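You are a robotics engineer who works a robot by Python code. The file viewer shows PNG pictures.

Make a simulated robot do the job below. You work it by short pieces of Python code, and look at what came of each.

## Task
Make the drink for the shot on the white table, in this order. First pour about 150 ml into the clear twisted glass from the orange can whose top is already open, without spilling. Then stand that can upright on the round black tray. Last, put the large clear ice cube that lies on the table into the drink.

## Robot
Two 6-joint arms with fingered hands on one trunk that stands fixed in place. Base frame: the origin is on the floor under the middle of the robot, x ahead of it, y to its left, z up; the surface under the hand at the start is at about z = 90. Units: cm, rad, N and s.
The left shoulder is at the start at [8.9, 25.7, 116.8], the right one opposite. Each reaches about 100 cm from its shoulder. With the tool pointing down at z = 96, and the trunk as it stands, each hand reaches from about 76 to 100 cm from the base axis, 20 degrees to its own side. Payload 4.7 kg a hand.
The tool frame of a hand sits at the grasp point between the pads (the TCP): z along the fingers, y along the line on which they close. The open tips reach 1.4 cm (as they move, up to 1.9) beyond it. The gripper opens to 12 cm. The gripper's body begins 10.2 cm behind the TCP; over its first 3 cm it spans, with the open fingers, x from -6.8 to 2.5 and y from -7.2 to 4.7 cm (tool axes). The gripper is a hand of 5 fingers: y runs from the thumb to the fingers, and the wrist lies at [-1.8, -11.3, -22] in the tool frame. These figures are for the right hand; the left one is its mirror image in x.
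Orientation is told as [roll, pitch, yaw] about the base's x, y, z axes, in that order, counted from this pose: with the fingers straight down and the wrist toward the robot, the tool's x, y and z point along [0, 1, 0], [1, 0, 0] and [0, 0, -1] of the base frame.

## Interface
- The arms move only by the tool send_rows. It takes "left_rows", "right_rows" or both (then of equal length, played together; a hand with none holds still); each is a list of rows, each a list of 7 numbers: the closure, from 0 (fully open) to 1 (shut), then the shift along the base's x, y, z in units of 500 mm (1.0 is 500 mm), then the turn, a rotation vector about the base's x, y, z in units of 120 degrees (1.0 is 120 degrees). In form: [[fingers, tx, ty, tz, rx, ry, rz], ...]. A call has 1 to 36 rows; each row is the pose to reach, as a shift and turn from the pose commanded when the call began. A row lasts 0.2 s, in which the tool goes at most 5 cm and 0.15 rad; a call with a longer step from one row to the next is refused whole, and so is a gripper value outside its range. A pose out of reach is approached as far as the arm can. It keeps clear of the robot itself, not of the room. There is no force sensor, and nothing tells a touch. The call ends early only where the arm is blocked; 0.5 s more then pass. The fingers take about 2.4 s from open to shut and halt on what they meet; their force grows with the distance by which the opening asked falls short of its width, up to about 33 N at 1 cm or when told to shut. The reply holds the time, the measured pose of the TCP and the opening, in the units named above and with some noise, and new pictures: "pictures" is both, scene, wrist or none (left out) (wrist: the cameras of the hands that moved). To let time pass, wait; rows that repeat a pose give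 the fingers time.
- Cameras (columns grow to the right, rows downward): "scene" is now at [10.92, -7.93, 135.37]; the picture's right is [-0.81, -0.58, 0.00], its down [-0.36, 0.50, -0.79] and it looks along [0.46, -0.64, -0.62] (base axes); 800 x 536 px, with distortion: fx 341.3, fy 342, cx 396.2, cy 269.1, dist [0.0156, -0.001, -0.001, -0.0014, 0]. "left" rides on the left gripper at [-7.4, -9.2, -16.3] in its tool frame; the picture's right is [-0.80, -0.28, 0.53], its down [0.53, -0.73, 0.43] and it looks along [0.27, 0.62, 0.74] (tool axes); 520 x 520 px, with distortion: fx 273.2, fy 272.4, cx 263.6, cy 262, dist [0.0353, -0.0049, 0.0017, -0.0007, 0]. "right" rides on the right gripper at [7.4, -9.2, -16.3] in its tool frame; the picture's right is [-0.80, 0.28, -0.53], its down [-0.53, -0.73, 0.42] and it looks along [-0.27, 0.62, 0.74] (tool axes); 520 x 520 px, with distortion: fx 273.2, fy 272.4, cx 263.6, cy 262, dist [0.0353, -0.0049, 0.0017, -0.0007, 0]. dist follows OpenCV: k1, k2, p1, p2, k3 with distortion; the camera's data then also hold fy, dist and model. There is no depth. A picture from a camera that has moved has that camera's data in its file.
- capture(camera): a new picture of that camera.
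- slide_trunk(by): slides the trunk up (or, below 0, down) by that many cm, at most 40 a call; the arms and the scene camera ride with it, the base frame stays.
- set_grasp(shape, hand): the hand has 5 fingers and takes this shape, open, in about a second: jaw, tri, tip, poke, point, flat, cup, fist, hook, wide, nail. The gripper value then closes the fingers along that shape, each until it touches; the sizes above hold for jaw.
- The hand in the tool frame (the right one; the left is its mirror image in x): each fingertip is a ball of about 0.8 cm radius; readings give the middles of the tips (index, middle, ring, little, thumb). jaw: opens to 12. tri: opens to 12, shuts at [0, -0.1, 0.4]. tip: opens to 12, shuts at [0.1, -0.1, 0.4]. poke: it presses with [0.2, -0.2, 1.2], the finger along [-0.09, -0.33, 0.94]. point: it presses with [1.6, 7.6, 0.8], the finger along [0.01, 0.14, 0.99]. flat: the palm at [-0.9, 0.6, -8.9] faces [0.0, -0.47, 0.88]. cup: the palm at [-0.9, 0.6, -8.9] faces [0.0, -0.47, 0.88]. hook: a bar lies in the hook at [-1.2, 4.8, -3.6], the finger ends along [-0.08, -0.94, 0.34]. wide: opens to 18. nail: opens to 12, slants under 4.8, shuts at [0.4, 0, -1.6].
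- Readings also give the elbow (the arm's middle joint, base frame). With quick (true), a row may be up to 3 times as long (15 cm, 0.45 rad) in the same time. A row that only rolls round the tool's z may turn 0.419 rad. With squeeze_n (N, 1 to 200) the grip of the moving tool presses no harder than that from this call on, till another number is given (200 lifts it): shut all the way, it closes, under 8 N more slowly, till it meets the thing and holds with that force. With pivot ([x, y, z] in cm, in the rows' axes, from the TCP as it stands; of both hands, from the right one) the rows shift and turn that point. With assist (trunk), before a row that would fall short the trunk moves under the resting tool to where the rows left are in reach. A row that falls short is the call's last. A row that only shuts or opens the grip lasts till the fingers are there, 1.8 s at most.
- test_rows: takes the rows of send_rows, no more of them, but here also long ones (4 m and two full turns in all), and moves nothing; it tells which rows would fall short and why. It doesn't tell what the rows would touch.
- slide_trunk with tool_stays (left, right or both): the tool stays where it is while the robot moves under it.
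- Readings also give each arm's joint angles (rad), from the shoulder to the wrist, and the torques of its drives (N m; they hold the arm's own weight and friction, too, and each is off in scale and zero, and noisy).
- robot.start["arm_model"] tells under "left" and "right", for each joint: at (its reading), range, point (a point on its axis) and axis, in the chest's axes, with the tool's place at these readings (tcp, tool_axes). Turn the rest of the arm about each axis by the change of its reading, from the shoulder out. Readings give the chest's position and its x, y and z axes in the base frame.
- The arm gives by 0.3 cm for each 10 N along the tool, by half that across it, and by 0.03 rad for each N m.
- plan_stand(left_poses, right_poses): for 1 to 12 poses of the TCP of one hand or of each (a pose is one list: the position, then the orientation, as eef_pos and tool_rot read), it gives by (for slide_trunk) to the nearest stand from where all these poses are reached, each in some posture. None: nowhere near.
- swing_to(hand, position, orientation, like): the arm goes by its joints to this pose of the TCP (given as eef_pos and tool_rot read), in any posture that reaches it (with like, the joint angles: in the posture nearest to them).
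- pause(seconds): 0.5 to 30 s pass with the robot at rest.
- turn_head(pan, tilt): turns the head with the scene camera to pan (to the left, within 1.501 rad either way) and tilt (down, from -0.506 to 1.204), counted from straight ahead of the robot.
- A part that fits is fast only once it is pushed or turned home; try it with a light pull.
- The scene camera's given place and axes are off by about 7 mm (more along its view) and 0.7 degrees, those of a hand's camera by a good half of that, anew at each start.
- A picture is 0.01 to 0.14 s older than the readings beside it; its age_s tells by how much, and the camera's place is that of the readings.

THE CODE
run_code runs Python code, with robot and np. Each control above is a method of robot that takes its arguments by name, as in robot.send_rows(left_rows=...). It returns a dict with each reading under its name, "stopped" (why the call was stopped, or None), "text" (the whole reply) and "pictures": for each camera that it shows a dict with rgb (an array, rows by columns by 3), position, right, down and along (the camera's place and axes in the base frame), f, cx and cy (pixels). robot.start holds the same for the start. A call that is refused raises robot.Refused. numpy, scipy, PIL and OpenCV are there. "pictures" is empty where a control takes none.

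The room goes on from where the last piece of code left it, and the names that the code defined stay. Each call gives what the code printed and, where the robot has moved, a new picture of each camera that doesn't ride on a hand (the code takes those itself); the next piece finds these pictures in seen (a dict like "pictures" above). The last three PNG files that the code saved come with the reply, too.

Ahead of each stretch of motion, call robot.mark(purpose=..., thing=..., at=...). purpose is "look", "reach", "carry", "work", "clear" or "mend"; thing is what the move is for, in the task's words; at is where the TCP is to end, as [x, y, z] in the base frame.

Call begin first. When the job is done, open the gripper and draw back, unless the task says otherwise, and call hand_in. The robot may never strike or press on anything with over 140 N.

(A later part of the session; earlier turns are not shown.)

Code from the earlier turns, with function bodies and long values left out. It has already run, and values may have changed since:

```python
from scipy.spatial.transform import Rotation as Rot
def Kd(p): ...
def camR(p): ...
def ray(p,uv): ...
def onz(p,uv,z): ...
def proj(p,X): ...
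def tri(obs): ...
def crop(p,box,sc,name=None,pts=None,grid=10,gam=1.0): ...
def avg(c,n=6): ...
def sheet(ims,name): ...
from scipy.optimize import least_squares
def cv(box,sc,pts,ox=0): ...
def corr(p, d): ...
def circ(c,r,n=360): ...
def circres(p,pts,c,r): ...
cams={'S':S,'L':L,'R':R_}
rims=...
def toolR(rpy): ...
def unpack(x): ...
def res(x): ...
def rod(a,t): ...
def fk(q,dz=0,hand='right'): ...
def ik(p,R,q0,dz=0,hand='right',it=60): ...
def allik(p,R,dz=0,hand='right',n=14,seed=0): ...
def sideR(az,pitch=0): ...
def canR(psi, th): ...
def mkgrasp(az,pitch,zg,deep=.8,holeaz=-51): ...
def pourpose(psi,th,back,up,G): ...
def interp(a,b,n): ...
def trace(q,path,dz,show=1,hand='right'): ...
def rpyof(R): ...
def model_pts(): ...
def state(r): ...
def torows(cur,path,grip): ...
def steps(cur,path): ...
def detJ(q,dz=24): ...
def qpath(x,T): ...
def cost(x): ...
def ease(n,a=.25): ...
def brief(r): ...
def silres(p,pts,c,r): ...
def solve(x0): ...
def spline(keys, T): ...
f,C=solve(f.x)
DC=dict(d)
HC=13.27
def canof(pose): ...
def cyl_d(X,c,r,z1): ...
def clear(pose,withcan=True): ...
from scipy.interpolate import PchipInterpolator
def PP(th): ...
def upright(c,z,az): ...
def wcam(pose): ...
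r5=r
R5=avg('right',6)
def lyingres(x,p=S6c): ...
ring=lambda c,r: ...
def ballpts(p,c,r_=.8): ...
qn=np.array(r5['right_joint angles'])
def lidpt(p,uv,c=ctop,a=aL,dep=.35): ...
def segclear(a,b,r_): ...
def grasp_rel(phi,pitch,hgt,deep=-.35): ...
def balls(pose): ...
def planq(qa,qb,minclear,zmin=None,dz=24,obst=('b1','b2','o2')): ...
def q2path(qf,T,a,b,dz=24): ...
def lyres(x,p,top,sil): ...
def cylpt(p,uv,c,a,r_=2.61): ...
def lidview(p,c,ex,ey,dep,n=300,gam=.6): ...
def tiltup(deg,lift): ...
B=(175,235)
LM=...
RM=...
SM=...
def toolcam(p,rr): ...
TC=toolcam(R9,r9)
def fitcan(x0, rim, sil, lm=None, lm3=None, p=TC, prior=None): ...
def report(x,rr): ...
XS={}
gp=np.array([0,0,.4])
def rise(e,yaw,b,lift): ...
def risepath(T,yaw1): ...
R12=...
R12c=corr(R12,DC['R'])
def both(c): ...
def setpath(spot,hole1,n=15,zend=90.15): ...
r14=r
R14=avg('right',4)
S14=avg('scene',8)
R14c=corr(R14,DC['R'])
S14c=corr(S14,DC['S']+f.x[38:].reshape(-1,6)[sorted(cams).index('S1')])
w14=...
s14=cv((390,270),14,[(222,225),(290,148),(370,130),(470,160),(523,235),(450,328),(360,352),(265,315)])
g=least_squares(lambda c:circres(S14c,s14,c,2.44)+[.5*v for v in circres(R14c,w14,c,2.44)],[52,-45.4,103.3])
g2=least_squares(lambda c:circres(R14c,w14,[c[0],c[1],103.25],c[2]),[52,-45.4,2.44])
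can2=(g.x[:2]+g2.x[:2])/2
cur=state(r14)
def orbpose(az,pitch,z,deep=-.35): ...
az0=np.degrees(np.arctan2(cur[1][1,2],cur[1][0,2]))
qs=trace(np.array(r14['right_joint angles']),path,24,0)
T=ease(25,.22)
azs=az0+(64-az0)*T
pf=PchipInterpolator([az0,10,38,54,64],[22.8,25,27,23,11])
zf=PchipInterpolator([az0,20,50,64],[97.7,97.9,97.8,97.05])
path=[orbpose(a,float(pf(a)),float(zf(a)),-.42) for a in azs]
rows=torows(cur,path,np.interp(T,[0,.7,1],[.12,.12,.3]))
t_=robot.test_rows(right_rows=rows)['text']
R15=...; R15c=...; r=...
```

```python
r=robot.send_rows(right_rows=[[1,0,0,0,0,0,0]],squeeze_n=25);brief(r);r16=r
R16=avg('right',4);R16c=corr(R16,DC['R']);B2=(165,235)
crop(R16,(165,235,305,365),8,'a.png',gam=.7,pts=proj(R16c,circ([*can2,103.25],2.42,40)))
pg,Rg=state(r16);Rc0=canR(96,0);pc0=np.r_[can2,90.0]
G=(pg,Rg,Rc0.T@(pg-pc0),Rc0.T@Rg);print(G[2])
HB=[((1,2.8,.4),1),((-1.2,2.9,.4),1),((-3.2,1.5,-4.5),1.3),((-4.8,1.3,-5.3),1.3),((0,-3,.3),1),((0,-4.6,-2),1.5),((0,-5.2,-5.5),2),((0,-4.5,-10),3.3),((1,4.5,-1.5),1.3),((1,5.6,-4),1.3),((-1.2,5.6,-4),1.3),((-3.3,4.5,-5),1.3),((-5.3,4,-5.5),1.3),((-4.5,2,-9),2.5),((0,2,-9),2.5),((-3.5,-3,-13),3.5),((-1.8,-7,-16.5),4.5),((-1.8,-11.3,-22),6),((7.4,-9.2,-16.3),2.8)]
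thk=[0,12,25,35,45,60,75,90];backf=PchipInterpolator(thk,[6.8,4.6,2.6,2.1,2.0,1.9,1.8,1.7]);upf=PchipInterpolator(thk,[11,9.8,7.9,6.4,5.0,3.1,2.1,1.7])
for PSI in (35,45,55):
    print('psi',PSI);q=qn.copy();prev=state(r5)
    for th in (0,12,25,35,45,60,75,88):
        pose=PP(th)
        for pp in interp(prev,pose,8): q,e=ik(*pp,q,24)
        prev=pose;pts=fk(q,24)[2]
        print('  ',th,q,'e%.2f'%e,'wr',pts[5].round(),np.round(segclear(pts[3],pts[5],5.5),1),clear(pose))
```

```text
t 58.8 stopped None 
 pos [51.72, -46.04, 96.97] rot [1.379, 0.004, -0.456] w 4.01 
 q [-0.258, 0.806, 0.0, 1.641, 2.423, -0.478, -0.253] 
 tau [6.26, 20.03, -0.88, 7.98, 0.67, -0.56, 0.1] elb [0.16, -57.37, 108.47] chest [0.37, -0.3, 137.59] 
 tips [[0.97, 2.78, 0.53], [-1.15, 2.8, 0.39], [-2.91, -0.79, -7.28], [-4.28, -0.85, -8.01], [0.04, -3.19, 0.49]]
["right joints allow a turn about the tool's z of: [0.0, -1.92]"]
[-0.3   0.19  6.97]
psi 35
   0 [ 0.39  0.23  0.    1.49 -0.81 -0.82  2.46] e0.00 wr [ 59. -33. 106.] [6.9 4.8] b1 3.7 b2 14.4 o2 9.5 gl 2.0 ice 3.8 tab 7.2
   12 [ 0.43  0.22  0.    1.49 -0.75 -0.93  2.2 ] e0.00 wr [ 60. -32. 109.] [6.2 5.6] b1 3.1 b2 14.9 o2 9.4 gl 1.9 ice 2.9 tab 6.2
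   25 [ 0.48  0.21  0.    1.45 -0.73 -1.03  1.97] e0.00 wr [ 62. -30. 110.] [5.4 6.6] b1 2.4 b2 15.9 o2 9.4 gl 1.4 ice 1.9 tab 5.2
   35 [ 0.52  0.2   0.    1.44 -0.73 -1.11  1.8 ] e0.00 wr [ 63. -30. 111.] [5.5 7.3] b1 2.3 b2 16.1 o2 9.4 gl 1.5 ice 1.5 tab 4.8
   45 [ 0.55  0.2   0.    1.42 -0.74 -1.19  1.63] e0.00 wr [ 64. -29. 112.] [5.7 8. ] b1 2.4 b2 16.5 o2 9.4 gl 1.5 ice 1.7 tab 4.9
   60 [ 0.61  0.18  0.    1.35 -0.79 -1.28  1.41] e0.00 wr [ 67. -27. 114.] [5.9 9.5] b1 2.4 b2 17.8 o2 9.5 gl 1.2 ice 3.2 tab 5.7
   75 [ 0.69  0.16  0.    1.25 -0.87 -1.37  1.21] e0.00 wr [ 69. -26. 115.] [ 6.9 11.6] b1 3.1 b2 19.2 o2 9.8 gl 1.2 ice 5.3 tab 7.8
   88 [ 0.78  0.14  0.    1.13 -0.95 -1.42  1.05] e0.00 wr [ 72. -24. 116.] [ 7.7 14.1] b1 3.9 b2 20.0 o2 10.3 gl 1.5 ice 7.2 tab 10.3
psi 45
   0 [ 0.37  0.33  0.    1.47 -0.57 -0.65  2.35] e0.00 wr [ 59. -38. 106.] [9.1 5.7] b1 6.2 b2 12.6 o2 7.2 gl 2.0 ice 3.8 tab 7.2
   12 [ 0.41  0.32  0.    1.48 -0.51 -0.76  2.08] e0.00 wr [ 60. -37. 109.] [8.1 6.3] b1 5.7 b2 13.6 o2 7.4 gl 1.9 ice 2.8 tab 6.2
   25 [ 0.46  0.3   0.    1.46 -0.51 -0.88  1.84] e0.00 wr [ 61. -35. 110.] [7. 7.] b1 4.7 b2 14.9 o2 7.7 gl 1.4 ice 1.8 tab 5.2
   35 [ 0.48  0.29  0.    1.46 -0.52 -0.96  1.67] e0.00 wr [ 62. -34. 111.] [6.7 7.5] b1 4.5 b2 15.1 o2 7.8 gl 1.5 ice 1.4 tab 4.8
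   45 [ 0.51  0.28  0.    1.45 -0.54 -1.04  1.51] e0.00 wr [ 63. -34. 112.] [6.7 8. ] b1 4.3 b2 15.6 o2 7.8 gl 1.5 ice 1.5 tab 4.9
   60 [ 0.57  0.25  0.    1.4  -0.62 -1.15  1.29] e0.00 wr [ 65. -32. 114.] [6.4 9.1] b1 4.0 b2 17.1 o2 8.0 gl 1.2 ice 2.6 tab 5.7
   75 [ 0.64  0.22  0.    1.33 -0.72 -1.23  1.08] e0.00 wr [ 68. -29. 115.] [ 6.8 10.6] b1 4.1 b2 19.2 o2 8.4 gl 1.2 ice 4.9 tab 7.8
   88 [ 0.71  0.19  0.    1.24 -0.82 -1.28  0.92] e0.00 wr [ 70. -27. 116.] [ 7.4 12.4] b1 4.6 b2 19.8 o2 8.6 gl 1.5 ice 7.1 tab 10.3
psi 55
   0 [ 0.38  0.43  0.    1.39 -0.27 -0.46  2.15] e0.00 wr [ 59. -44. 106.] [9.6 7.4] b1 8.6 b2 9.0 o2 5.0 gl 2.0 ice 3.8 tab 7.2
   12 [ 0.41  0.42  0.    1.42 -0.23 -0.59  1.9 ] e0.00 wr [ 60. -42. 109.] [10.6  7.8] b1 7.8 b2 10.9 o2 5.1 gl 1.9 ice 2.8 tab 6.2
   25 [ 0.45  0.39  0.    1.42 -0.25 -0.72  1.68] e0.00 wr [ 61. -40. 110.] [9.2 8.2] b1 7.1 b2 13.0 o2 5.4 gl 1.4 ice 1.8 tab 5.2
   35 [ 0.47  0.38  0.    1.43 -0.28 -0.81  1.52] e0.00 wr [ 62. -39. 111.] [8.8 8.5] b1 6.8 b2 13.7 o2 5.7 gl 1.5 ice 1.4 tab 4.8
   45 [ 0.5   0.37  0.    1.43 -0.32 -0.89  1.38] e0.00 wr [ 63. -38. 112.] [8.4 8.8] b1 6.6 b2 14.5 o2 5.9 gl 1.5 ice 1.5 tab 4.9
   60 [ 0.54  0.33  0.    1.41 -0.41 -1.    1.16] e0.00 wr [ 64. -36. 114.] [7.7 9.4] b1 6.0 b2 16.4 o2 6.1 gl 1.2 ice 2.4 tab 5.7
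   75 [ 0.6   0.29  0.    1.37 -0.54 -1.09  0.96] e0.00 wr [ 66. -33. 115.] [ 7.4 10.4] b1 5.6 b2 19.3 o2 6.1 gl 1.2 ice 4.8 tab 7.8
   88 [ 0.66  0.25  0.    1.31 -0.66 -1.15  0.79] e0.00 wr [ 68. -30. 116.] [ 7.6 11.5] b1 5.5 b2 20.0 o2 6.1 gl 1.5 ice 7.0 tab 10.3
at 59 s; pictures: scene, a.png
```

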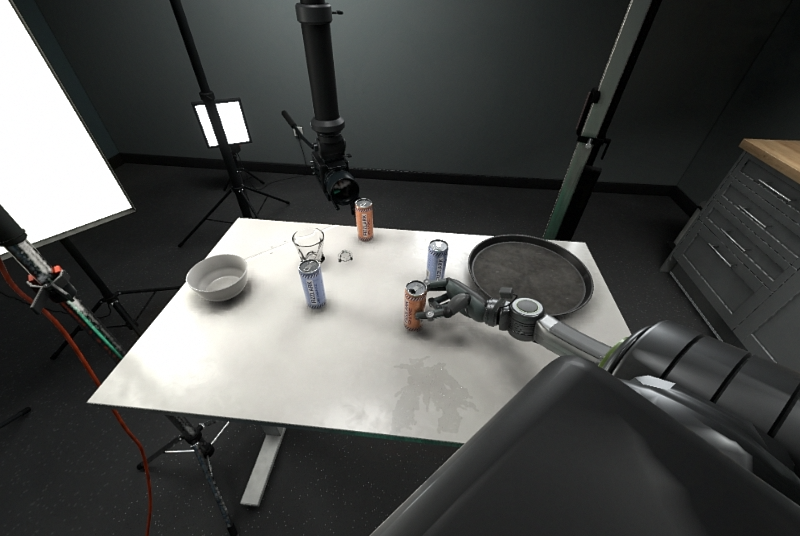

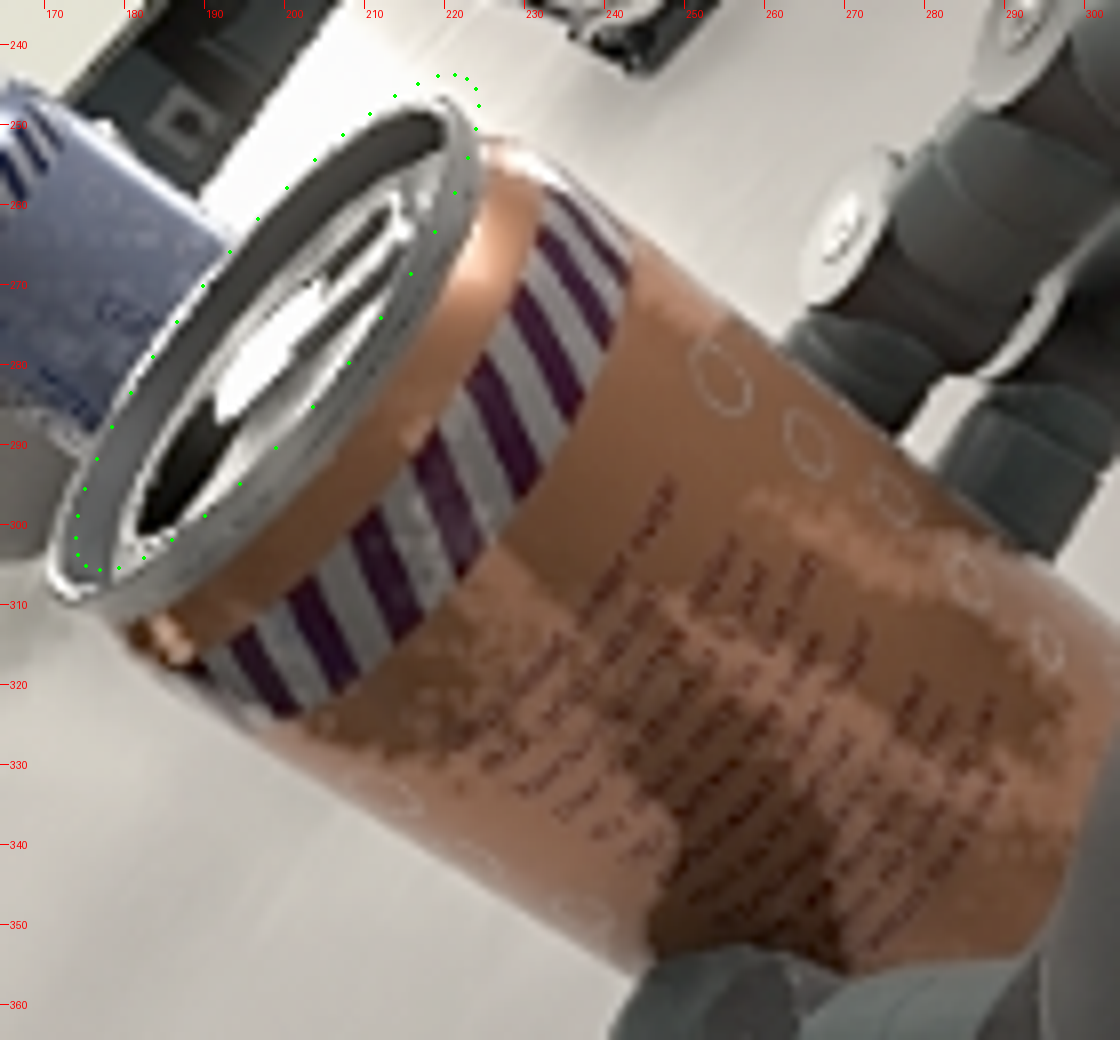

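```python
cams['R5']=R5
rims.append(('R5','gl',cv((180,345),9,[(157,650),(172,735),(215,778),(280,778),(370,712),(460,585),(530,425),(562,280),(550,180),(490,133),(400,165),(275,300),(205,460)])))
f,C=solve(f.x);d,xy,zt,h,rc,hg,rg=unpack(f.x)
GL=np.array(xy['gl']);ZG=zt+hg
G=(pg,Rg,G[2]+Rc0.T@Rg@np.array([0,.22,0]),G[3]);print(G[2])
PSI=54;cur=state(r16)
pcs,_=canof(cur)
keys=[cur,upright(pcs[:2]+[.8,.1],91.0,95),upright([58,-45.3],92.2,80),upright([66,-44.8],92.8,62)]
path=spline(keys,ease(13,.3));print(steps(cur,path).max(0))
qs=trace(np.array(r16['right_joint angles']),path,24,0)
for pp,q in zip(path,qs): print(pp[0],q,clear(pp),np.round(segclear(*fk(q,24)[2][[3,5]],5.5),1))
print(robot.test_rows(right_rows=torows(cur,path,1))['text'])
```

```text
{'S': (array([ 0.89,  0.23, -0.02]), array([-0.32,  0.47, -0.59])), 'L': (array([-0.23, -0.14, -0.12]), array([ 0.25, -0.02,  0.  ])), 'R': (array([-0.57, -0.34, -0.02]), array([-0.34,  0.07,  0.28]))}
{'can': array([ 36.33, -53.29]), 'b1': array([ 73.37, -30.13]), 'b2': array([ 59.87, -60.88]), 'o2': array([ 89.47, -57.28]), 'gl': array([ 89.4, -37.7]), 'c1': array([126.99, -28.44]), 'c2': array([  42.37, -113.35])}
zt,h,rc,hg,rg,rb [90.01 13.27  2.46  9.25  4.44  2.61] 0.568953528265917
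[0.07 0.12 0.16 0.1  0.12 0.13 0.23 0.15 0.23 0.1  0.4  0.17 0.14 0.36 0.2  0.09 0.02 0.1  0.03 0.02]
[-0.42 -0.    6.97]
[1.5  0.07]
[ 52.07 -45.99  97.49] [-0.24  0.8   0.    1.64  2.4  -0.47 -0.22] b1 21.1 b2 5.9 o2 30.5 gl 29.9 ice 25.1 tab 0.7 [19.6  4.5]
[ 52.74 -45.93  98.07] [-0.24  0.81  0.    1.65  2.37 -0.44 -0.18] b1 20.5 b2 5.6 o2 30.0 gl 29.3 ice 24.6 tab 1.3 [19.2  5.1]
[ 53.71 -45.87  98.43] [-0.23  0.8   0.    1.67  2.31 -0.39 -0.12] b1 19.7 b2 5.3 o2 29.2 gl 28.5 ice 23.9 tab 1.7 [18.8  5.4]
[ 54.88 -45.82  98.73] [-0.22  0.78  0.    1.7   2.2  -0.31 -0.02] b1 18.7 b2 4.9 o2 28.4 gl 27.5 ice 23.1 tab 2.0 [18.4  5.7]
[ 56.12 -45.78  98.94] [-0.21  0.75  0.    1.73  2.   -0.23  0.17] b1 17.7 b2 4.6 o2 27.5 gl 26.5 ice 22.1 tab 2.2 [18.2  5.9]
[ 57.41 -45.74  99.11] [-0.2   0.72  0.    1.76  1.63 -0.17  0.53] b1 16.8 b2 4.4 o2 26.5 gl 25.4 ice 21.0 tab 2.3 [17.9  6.1]
[ 58.78 -45.67  99.27] [-0.18  0.69  0.    1.78  1.11 -0.16  1.02] b1 15.7 b2 4.3 o2 25.4 gl 24.2 ice 19.7 tab 2.5 [17.5  6.3]
[ 60.22 -45.58  99.42] [-0.16  0.66  0.    1.79  0.63 -0.18  1.48] b1 14.7 b2 4.0 o2 24.2 gl 22.8 ice 18.2 tab 2.7 [17.   6.4]
[ 61.72 -45.48  99.56] [-0.13  0.62  0.    1.8   0.3  -0.23  1.77] b1 13.6 b2 3.8 o2 23.0 gl 21.3 ice 16.7 tab 2.8 [16.5  6.6]
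[ 63.2  -45.37  99.67] [-0.1   0.58  0.    1.8   0.1  -0.28  1.94] b1 12.7 b2 3.8 o2 21.9 gl 19.8 ice 15.2 tab 2.9 [16.1  6.3]
[ 64.47 -45.28  99.73] [-0.07  0.55  0.    1.8  -0.02 -0.33  2.03] b1 11.9 b2 3.9 o2 20.9 gl 18.6 ice 13.9 tab 3.0 [15.9  5.6]
[ 65.34 -45.21  99.76] [-0.05  0.52  0.    1.79 -0.09 -0.36  2.08] b1 11.4 b2 4.0 o2 20.2 gl 17.7 ice 13.1 tab 3.0 [15.7  5.1]
[ 65.8  -45.17  99.77] [-0.04  0.51  0.    1.79 -0.13 -0.38  2.1 ] b1 11.2 b2 4.1 o2 19.8 gl 17.2 ice 12.6 tab 3.0 [15.6  4.8]
every row is in reach
right fingertips at the last pose, as now bent (base frame): [[67.7, -47.3, 100.7], [67.3, -47.5, 98.6], [58.8, -48.3, 98.3], [57.8, -48.8, 97.1], [64.5, -42.2, 99.7]]
at 59 s; pictures: scene
```

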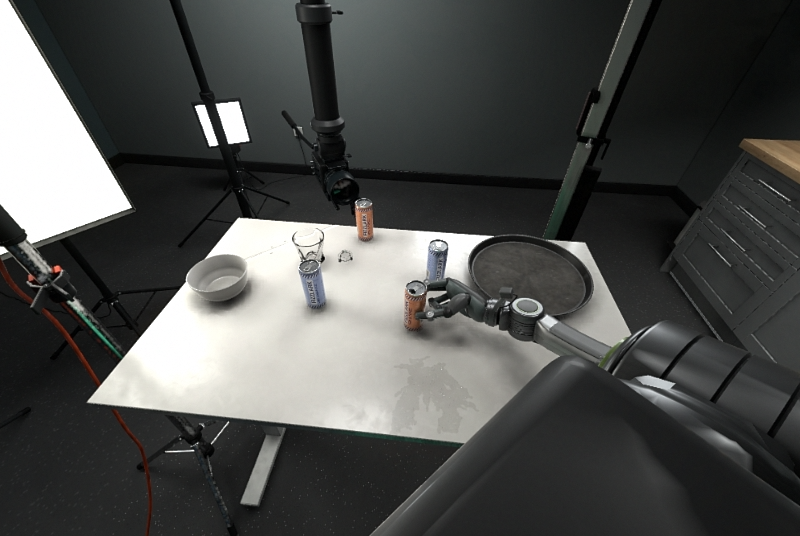

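```python
var={'a':[([57,-43.5],91.8,92),([63,-42.5],92.5,80),([67,-43.5],93,62)],
'b':[([58,-43],92,95),([65,-42],93,84),([69,-43.5],93.5,62)],
'c':[([56,-42.5],92,90),([61,-41],93,76),([67,-43],93.5,60)]}
for k,v in var.items():
    keys=[cur,upright(pcs[:2]+[.7,.3],91.0,96)]+[upright(*a) for a in v]
    path=spline(keys,ease(17,.25));qs=np.array(trace(np.array(r16['right_joint angles']),path,24,0))
    print(k,steps(cur,path).max(0),'j6',qs[:,5].max(),'dj5',np.abs(np.diff(qs[:,4])).max());print('  ',clear(path[9]),'|',clear(path[13]),'|',clear(path[-1]))
```

```text
a [1.8  0.06] j6 -0.23559360688409042 dj5 0.30343106886508475
   b1 10.5 b2 4.6 o2 21.8 gl 18.8 ice 15.2 tab 2.8 | b1 9.3 b2 5.2 o2 19.7 gl 16.3 ice 12.2 tab 3.1 | b1 9.5 b2 5.3 o2 19.3 gl 15.9 ice 11.7 tab 3.2
b [2.28 0.07] j6 -0.26691242798823317 dj5 0.2835723893383033
   b1 8.7 b2 4.8 o2 19.4 gl 16.3 ice 12.9 tab 3.3 | b1 8.2 b2 5.5 o2 17.7 gl 14.1 ice 10.1 tab 3.7 | b1 8.8 b2 5.4 o2 17.5 gl 14.0 ice 9.7 tab 3.7
c [1.74 0.05] j6 -0.22759657656452226 dj5 0.3338474656184327
   b1 11.1 b2 7.1 o2 24.8 gl 21.1 ice 17.9 tab 3.2 | b1 9.1 b2 6.6 o2 21.3 gl 17.3 ice 13.6 tab 3.6 | b1 9.1 b2 6.1 o2 19.7 gl 15.8 ice 11.8 tab 3.7
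at 59 s; pictures: none, as the robot has not moved
```

```python
robot.mark(purpose='carry',thing='open orange can to the twisted glass',at=[float(v) for v in PP(12)[0]])
keys=[cur,upright(pcs[:2]+[.7,.3],91.0,96),upright([57.5,-43.2],91.8,93),upright([63.5,-42.2],92.6,81),upright([68,-43.5],93.2,61)]
path=spline(keys,ease(19,.25))
rows=torows(cur,path,1);t_=robot.test_rows(right_rows=rows)['text'];print(t_)
if t_.startswith('every'):
    r=robot.send_rows(right_rows=rows);brief(r);r17=r;cmd=path[-1];print(cmd[0],rpyof(cmd[1]))
    R17=avg('right',4);R17c=corr(R17,DC['R'])
    RM['16']=[(55,565),(90,450),(190,290),(300,170),(410,100),(450,108),(440,200),(380,310),(270,450),(150,565),(85,597)]
    LM['16']=[(722,378),(810,443),(672,480),(810,555),(290,716),(345,690),(408,640),(462,578),(520,505),(572,425)]
    crop(R17,(165,235,305,365),8,'a.png',gam=.7,pts=cv(B2,8,RM['16']+LM['16']));crop(R17,(0,0,520,520),2,'b.png',grid=20,gam=.8,pts=proj(R17c,circ([*GL,ZG],4.44,40)))
```

```text
every row is in reach
right fingertips at the last pose, as now bent (base frame): [[69.7, -46.0, 101.1], [69.3, -46.2, 99.0], [60.7, -46.9, 98.7], [59.8, -47.4, 97.5], [66.6, -40.9, 100.1]]
t 63.0 stopped None 
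 pos [67.86, -43.71, 100.18] rot [1.378, -0.001, -1.065] w 3.87 
 q [-0.002, 0.469, 0.0, 1.789, -0.161, -0.424, 2.086] 
 tau [15.93, 13.31, -0.92, 11.88, -0.65, 1.68, 0.23] elb [10.34, -46.06, 99.37] chest [0.55, -0.29, 137.53] 
 tips [[0.97, 2.78, 0.53], [-1.02, 2.79, 0.42], [-2.95, -0.57, -7.8], [-4.38, -0.69, -8.37], [-0.03, -3.14, 0.25]]
["right joints allow a turn about the tool's z of: [2.269, -0.175]"]
[ 67.8  -43.87 100.17] [ 1.38  0.   -1.07]
at 63 s; pictures: scene, a.png, b.png
```

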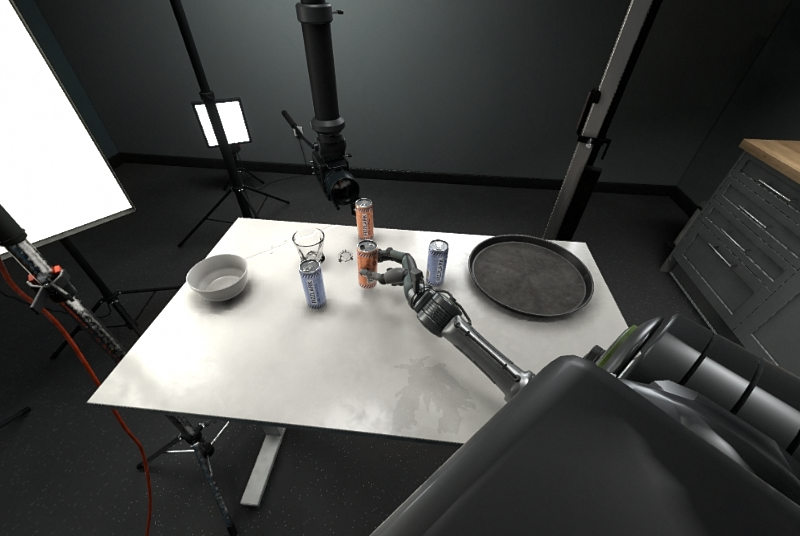

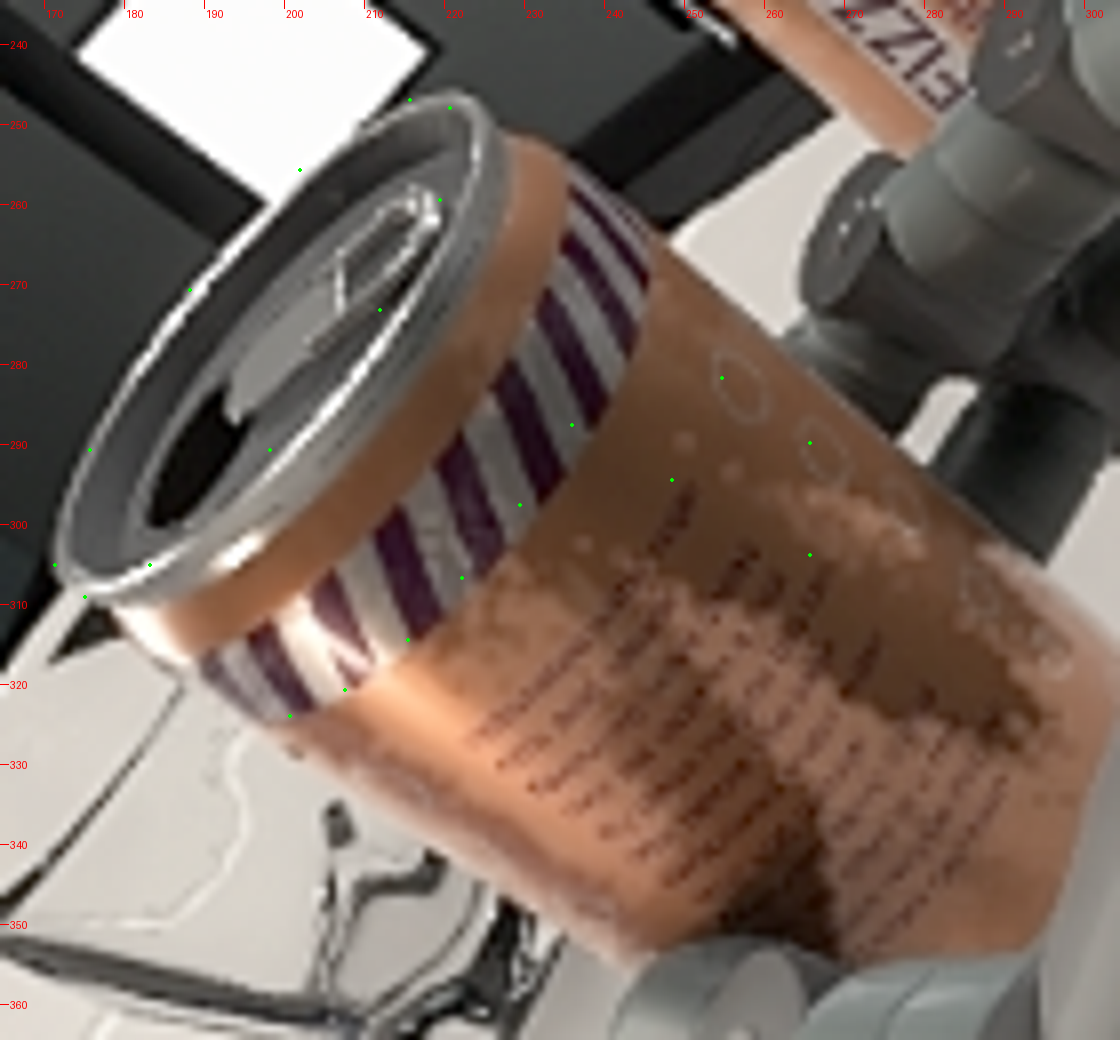

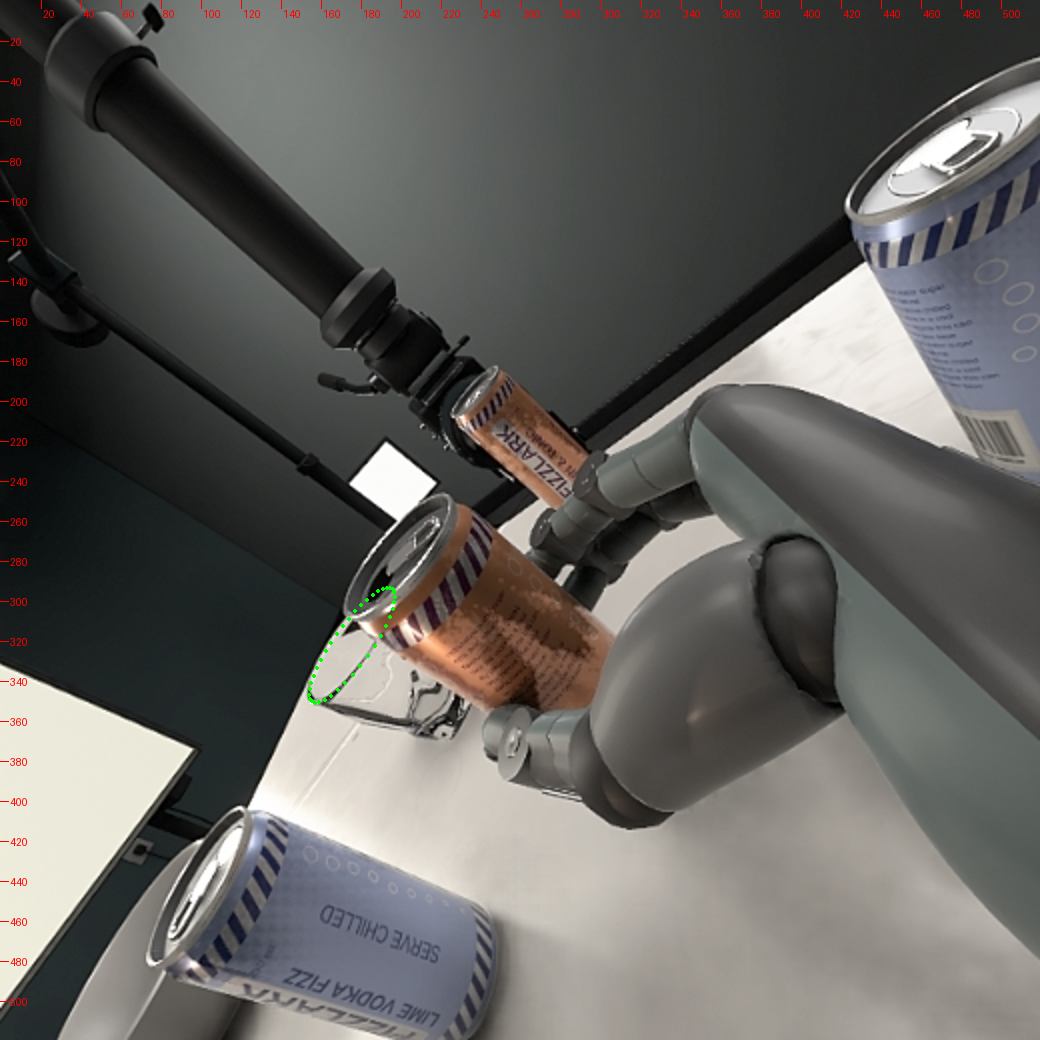

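```python
SM['16']=[(270,735),(620,965),(660,255),(1100,620)]
# start pose in the tool frame from G
Rc_t=G[3].T;top_t=-Rc_t@G[2]+Rc_t[:,2]*HC
x16=np.r_[top_t,Rot.from_matrix(Rc_t).as_rotvec()]
LM3=np.array([Rc_t.T@(cylpt(TC,uv,top_t,Rc_t[:,2])-top_t) for uv in cv(B2,8,LM['16'])])
def cres(x,rim,sil,lm,rr=2.42):
    R=Rot.from_rotvec(x[3:]).as_matrix();c=x[:3];a=R[:,2];o=[]
    t=np.linspace(0,2*np.pi,1440);Cp=proj(TC,c+rr*(np.cos(t)[:,None]*R[:,0]+np.sin(t)[:,None]*R[:,1]))
    for uv in rim:
        i=np.argmin(((Cp[:-1]-uv)**2).sum(1));tg=Cp[i+1]-Cp[i];tg/=np.linalg.norm(tg);dd=np.array(uv)-Cp[i];o.append(tg[0]*dd[1]-tg[1]*dd[0])
    for uv in sil:
        o_,v=ray(TC,uv);n=np.cross(v,a);n/=np.linalg.norm(n);o.append((abs(n@(c-o_))-2.61)*14)
    o+=list(1.5*(proj(TC,c+LM3@R.T)-np.array(lm)).ravel())
    s_=(np.array([0,0,.4])-c)@a;o.append(((c+a*s_)[1]+.18)/.08)   # the fingers keep it centred
    return np.array(o)
def track(k,x0):
    g=least_squares(cres,x0,args=(cv(B2,8,RM[k]),cv(B2,8,SM[k]),cv(B2,8,LM[k])));print('rms %.2f'%np.sqrt(np.mean(g.fun**2)));return g.x
def setG(x):
    global G
    R=Rot.from_rotvec(x[3:]).as_matrix();b=x[:3]-R[:,2]*HC;G=(None,None,-R.T@b,R.T)
report(x16,r16);XS['16']=track('16',x16);report(XS['16'],r16)
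RM['17']=[(58,555),(100,430),(200,285),(320,165),(420,100),(468,108),(465,220),(385,350),(290,465),(170,560),(90,585)]
LM['17']=[(740,385),(825,450),(690,484),(820,558),(305,712),(362,688),(428,636),(485,577),(543,505),(594,425)]
SM['17']=[(270,730),(610,965),(690,262),(1100,612)]
XS['17']=track('17',XS['16']);report(XS['17'],r17)
# glass: outline of the empty glass from the side
crop(R15,(195,178,295,250),12,'a.png',pts=proj(R15c,np.vstack([circ([*GL,ZG],4.44,40),circ([*GL,91.5],2.8,30)])))
crop(R12,(80,275,200,350),11,'b.png',pts=proj(R12c,np.vstack([circ([*GL,ZG],4.44,40),circ([*GL,91.5],2.8,30)])))
crop(R5,(180,345,340,465),8,'c.png',pts=proj(C['R5'],np.vstack([circ([*GL,ZG],4.44,40),circ([*GL,91.5],2.8,30),circ([*GL,95.5],3.7,30)])))
```

```text
grip 6.38 below top, axis pt [-0.01 -0.22  0.36] axis [ 0.98 -0.   -0.19] pitch 11.0 | elev 90.0 lowest 90.30
rms 0.76
grip 6.25 below top, axis pt [ 0.02 -0.07  0.51] axis [ 0.98  0.   -0.18] pitch 10.6 | elev 89.6 lowest 90.15
rms 0.74
grip 6.19 below top, axis pt [ 0.04 -0.05  0.57] axis [ 0.98  0.01 -0.22] pitch 12.5 | elev 88.5 lowest 93.27
at 63 s; pictures: a.png, b.png, c.png
```

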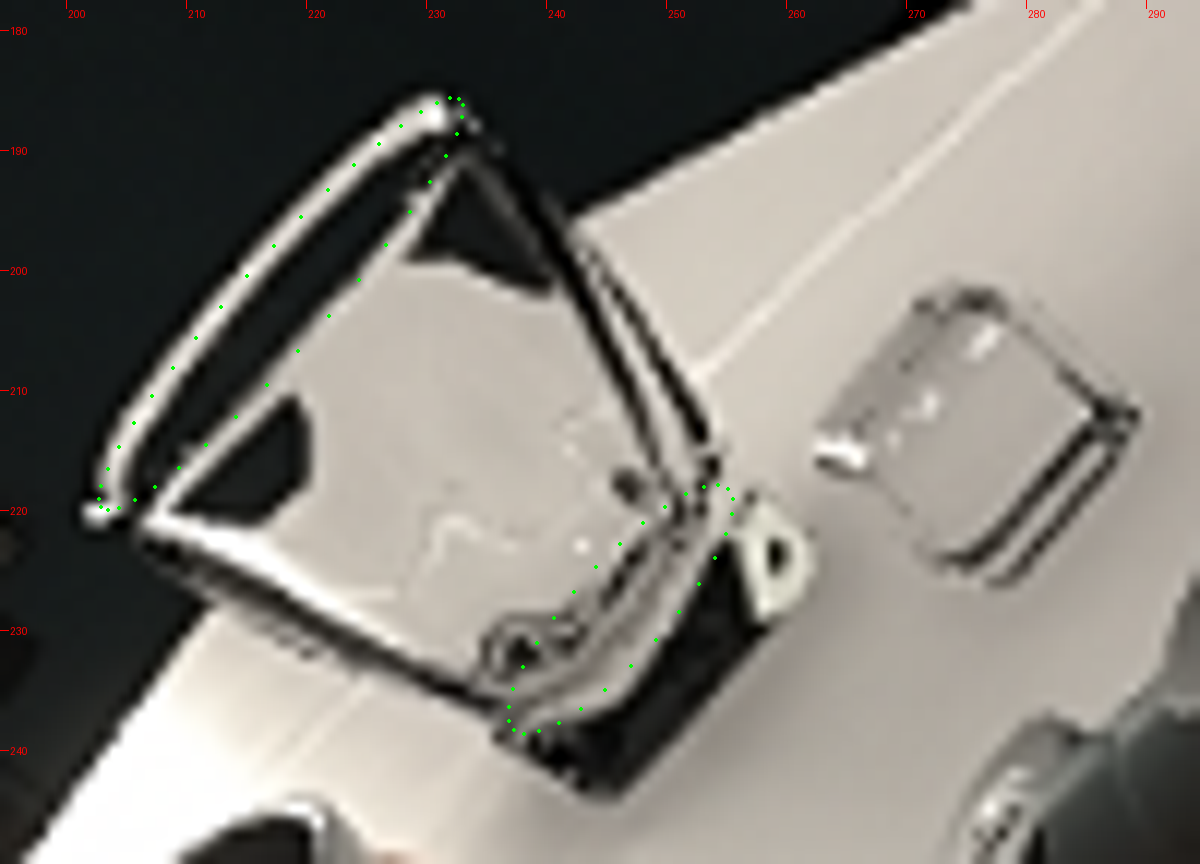

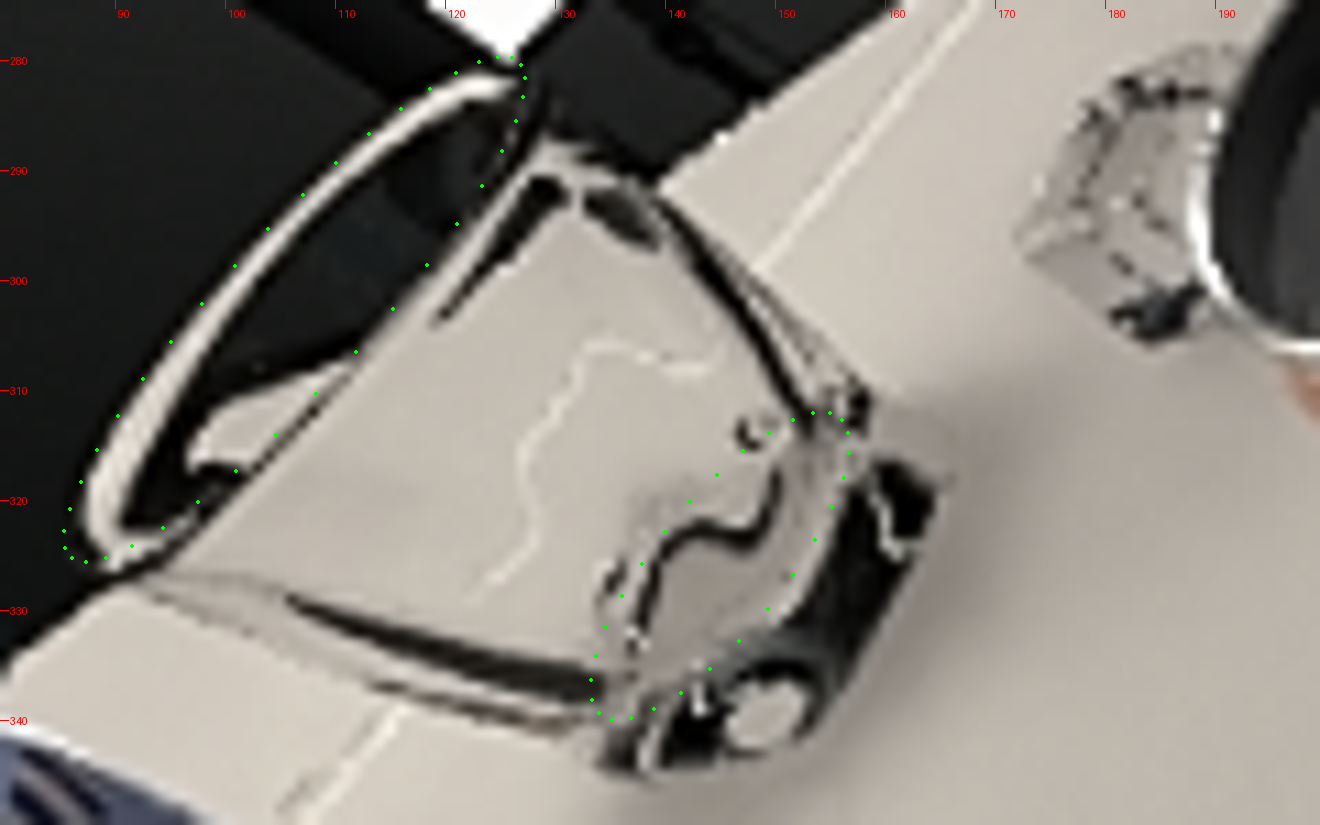

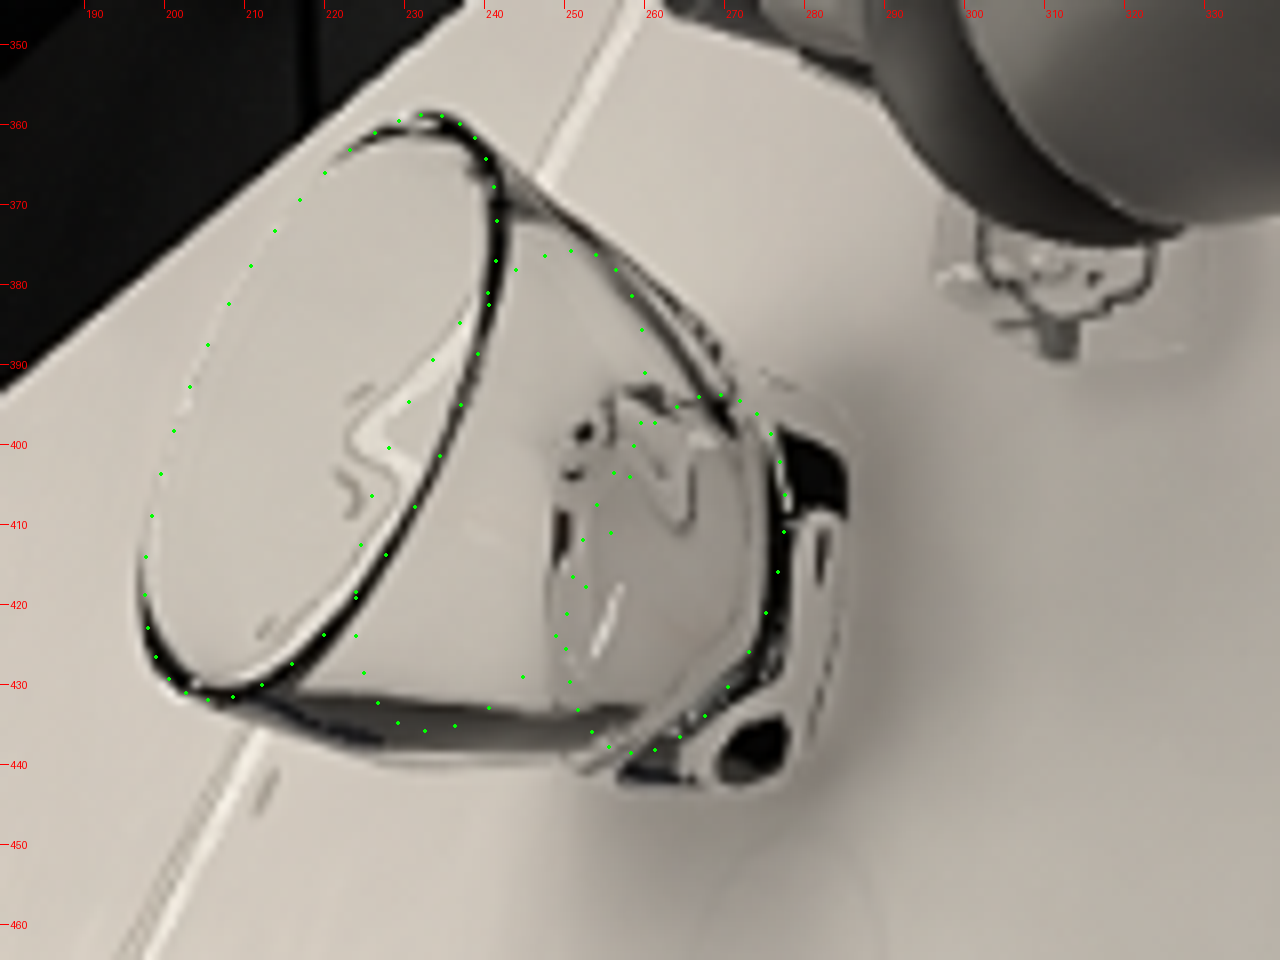

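```python
def estx(k,more=0):
    dR=Rot.from_rotvec(XS[k][3:]).as_matrix()@Rot.from_rotvec(XS['16'][3:]).as_matrix().T
    R=dR@Rot.from_rotvec(x16[3:]).as_matrix();c=x16[:3]+.6*(XS['16'][:3]-x16[:3])+XS[k][:3]-XS['16'][:3]
    E=rod(np.array([0,1.,0]),np.radians(more));return np.r_[gp+E@(c-gp),Rot.from_matrix(E@R).as_rotvec()]
setG(estx('17',1.0));report(estx('17',1.0),r17)
cur=state(r17)
keys=[cur,upright([75,-44.8],96.5,56),PP(3),PP(12),PP(20)]
path=spline(keys,ease(14,.3));print(steps(cur,path).max(0))
for pp in path: print(pp[0],clear(pp))
rows=torows(cur,path,1);t_=robot.test_rows(right_rows=rows)['text'];print(t_)
```

```text
grip 6.24 below top, axis pt [ 0.03 -0.09  0.53] axis [ 0.97  0.   -0.24] pitch 13.8 | elev 87.2 lowest 93.26
[2.99 0.08]
[ 68.4  -43.88 100.6 ] b1 8.7 b2 5.5 o2 18.0 gl 13.9 ice 9.7 tab 3.6
[ 69.44 -44.19 101.36] b1 8.7 b2 5.5 o2 17.0 gl 13.0 ice 8.7 tab 4.4
[ 71.   -44.59 102.38] b1 8.5 b2 5.6 o2 15.4 gl 11.8 ice 7.4 tab 5.4
[ 73.03 -44.97 103.3 ] b1 8.0 b2 6.1 o2 13.6 gl 10.1 ice 5.9 tab 6.4
[ 75.35 -45.12 103.69] b1 7.6 b2 7.2 o2 11.6 gl 8.2 ice 4.4 tab 6.7
[ 78.33 -45.19 103.85] b1 7.6 b2 8.0 o2 9.1 gl 5.7 ice 3.5 tab 6.9
[ 81.32 -45.23 103.96] b1 7.9 b2 9.4 o2 6.9 gl 3.4 ice 3.6 tab 7.0
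[ 83.34 -45.26 104.02] b1 8.2 b2 10.3 o2 5.6 gl 2.2 ice 3.6 tab 7.0
[ 83.82 -45.18 103.98] b1 8.2 b2 10.6 o2 5.3 gl 2.0 ice 3.5 tab 6.8
[ 83.99 -44.86 103.78] b1 7.9 b2 11.4 o2 5.4 gl 1.9 ice 3.1 tab 6.4
[ 84.16 -44.57 103.58] b1 7.6 b2 11.9 o2 5.5 gl 1.8 ice 2.7 tab 6.1
[ 84.32 -44.35 103.39] b1 7.4 b2 12.4 o2 5.6 gl 1.7 ice 2.5 tab 5.9
[ 84.43 -44.2  103.24] b1 7.2 b2 12.7 o2 5.7 gl 1.6 ice 2.3 tab 5.7
[ 84.49 -44.12 103.16] b1 7.1 b2 12.9 o2 5.7 gl 1.5 ice 2.2 tab 5.6
every row is in reach
right fingertips at the last pose, as now bent (base frame): [[86.3, -46.4, 104.3], [85.4, -47.1, 102.6], [76.5, -46.8, 104.5], [75.4, -47.3, 103.5], [83.4, -41.4, 102.4]]
at 63 s; pictures: scene
```

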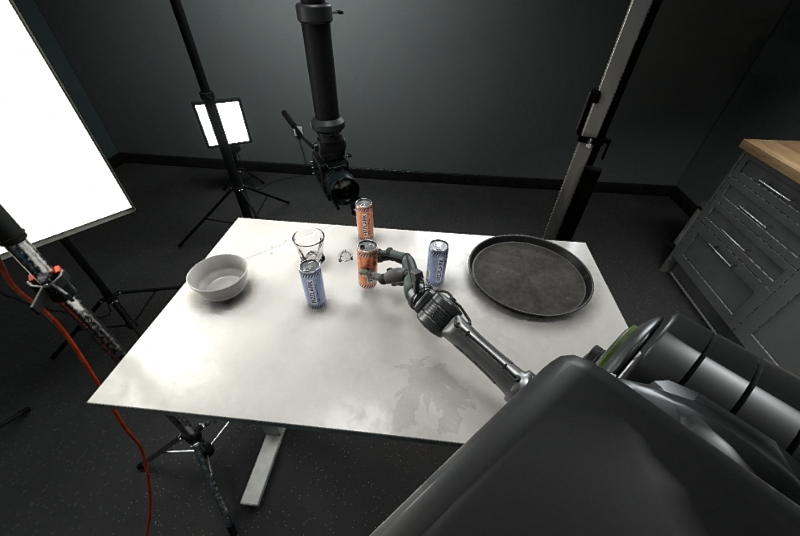

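```python
path=spline(keys,ease(16,.3))
r=robot.send_rows(right_rows=torows(cur,path,1));brief(r);r18=r;cmd=path[-1];print(cmd[0],rpyof(cmd[1]))
R18=avg('right',3);R18c=corr(R18,DC['R']);S18=avg('scene',4)
dS=DC['S']+f.x[38:].reshape(-1,6)[sorted(cams).index('S1')]
crop(R18,(165,235,305,365),8,'a.png',gam=.7,pts=cv(B2,8,RM['17']+LM['17']));crop(R18,(60,200,340,480),4,'b.png',grid=20,gam=.8,pts=proj(R18c,circ([*GL,ZG],4.44,40)))
crop(S18,(275,185,375,285),10,'c.png')
```

```text
t 67.2 stopped None 
 pos [84.52, -44.25, 103.16] rot [1.03, -0.182, -1.167] w 3.87 
 q [0.435, 0.398, 0.0, 1.475, -0.25, -0.77, 1.735] 
 tau [27.84, 13.33, -0.91, 11.59, -1.06, 1.61, 0.17] elb [28.74, -41.57, 103.75] chest [0.82, -0.35, 137.41] 
 tips [[0.97, 2.78, 0.53], [-1.02, 2.79, 0.42], [-2.95, -0.57, -7.8], [-4.38, -0.69, -8.37], [-0.03, -3.14, 0.25]]
["right joints allow a turn about the tool's z of: [1.92, -0.698]"]
[ 84.49 -44.12 103.16] [ 1.03 -0.18 -1.16]
at 67 s; pictures: scene, a.png, b.png, c.png
```

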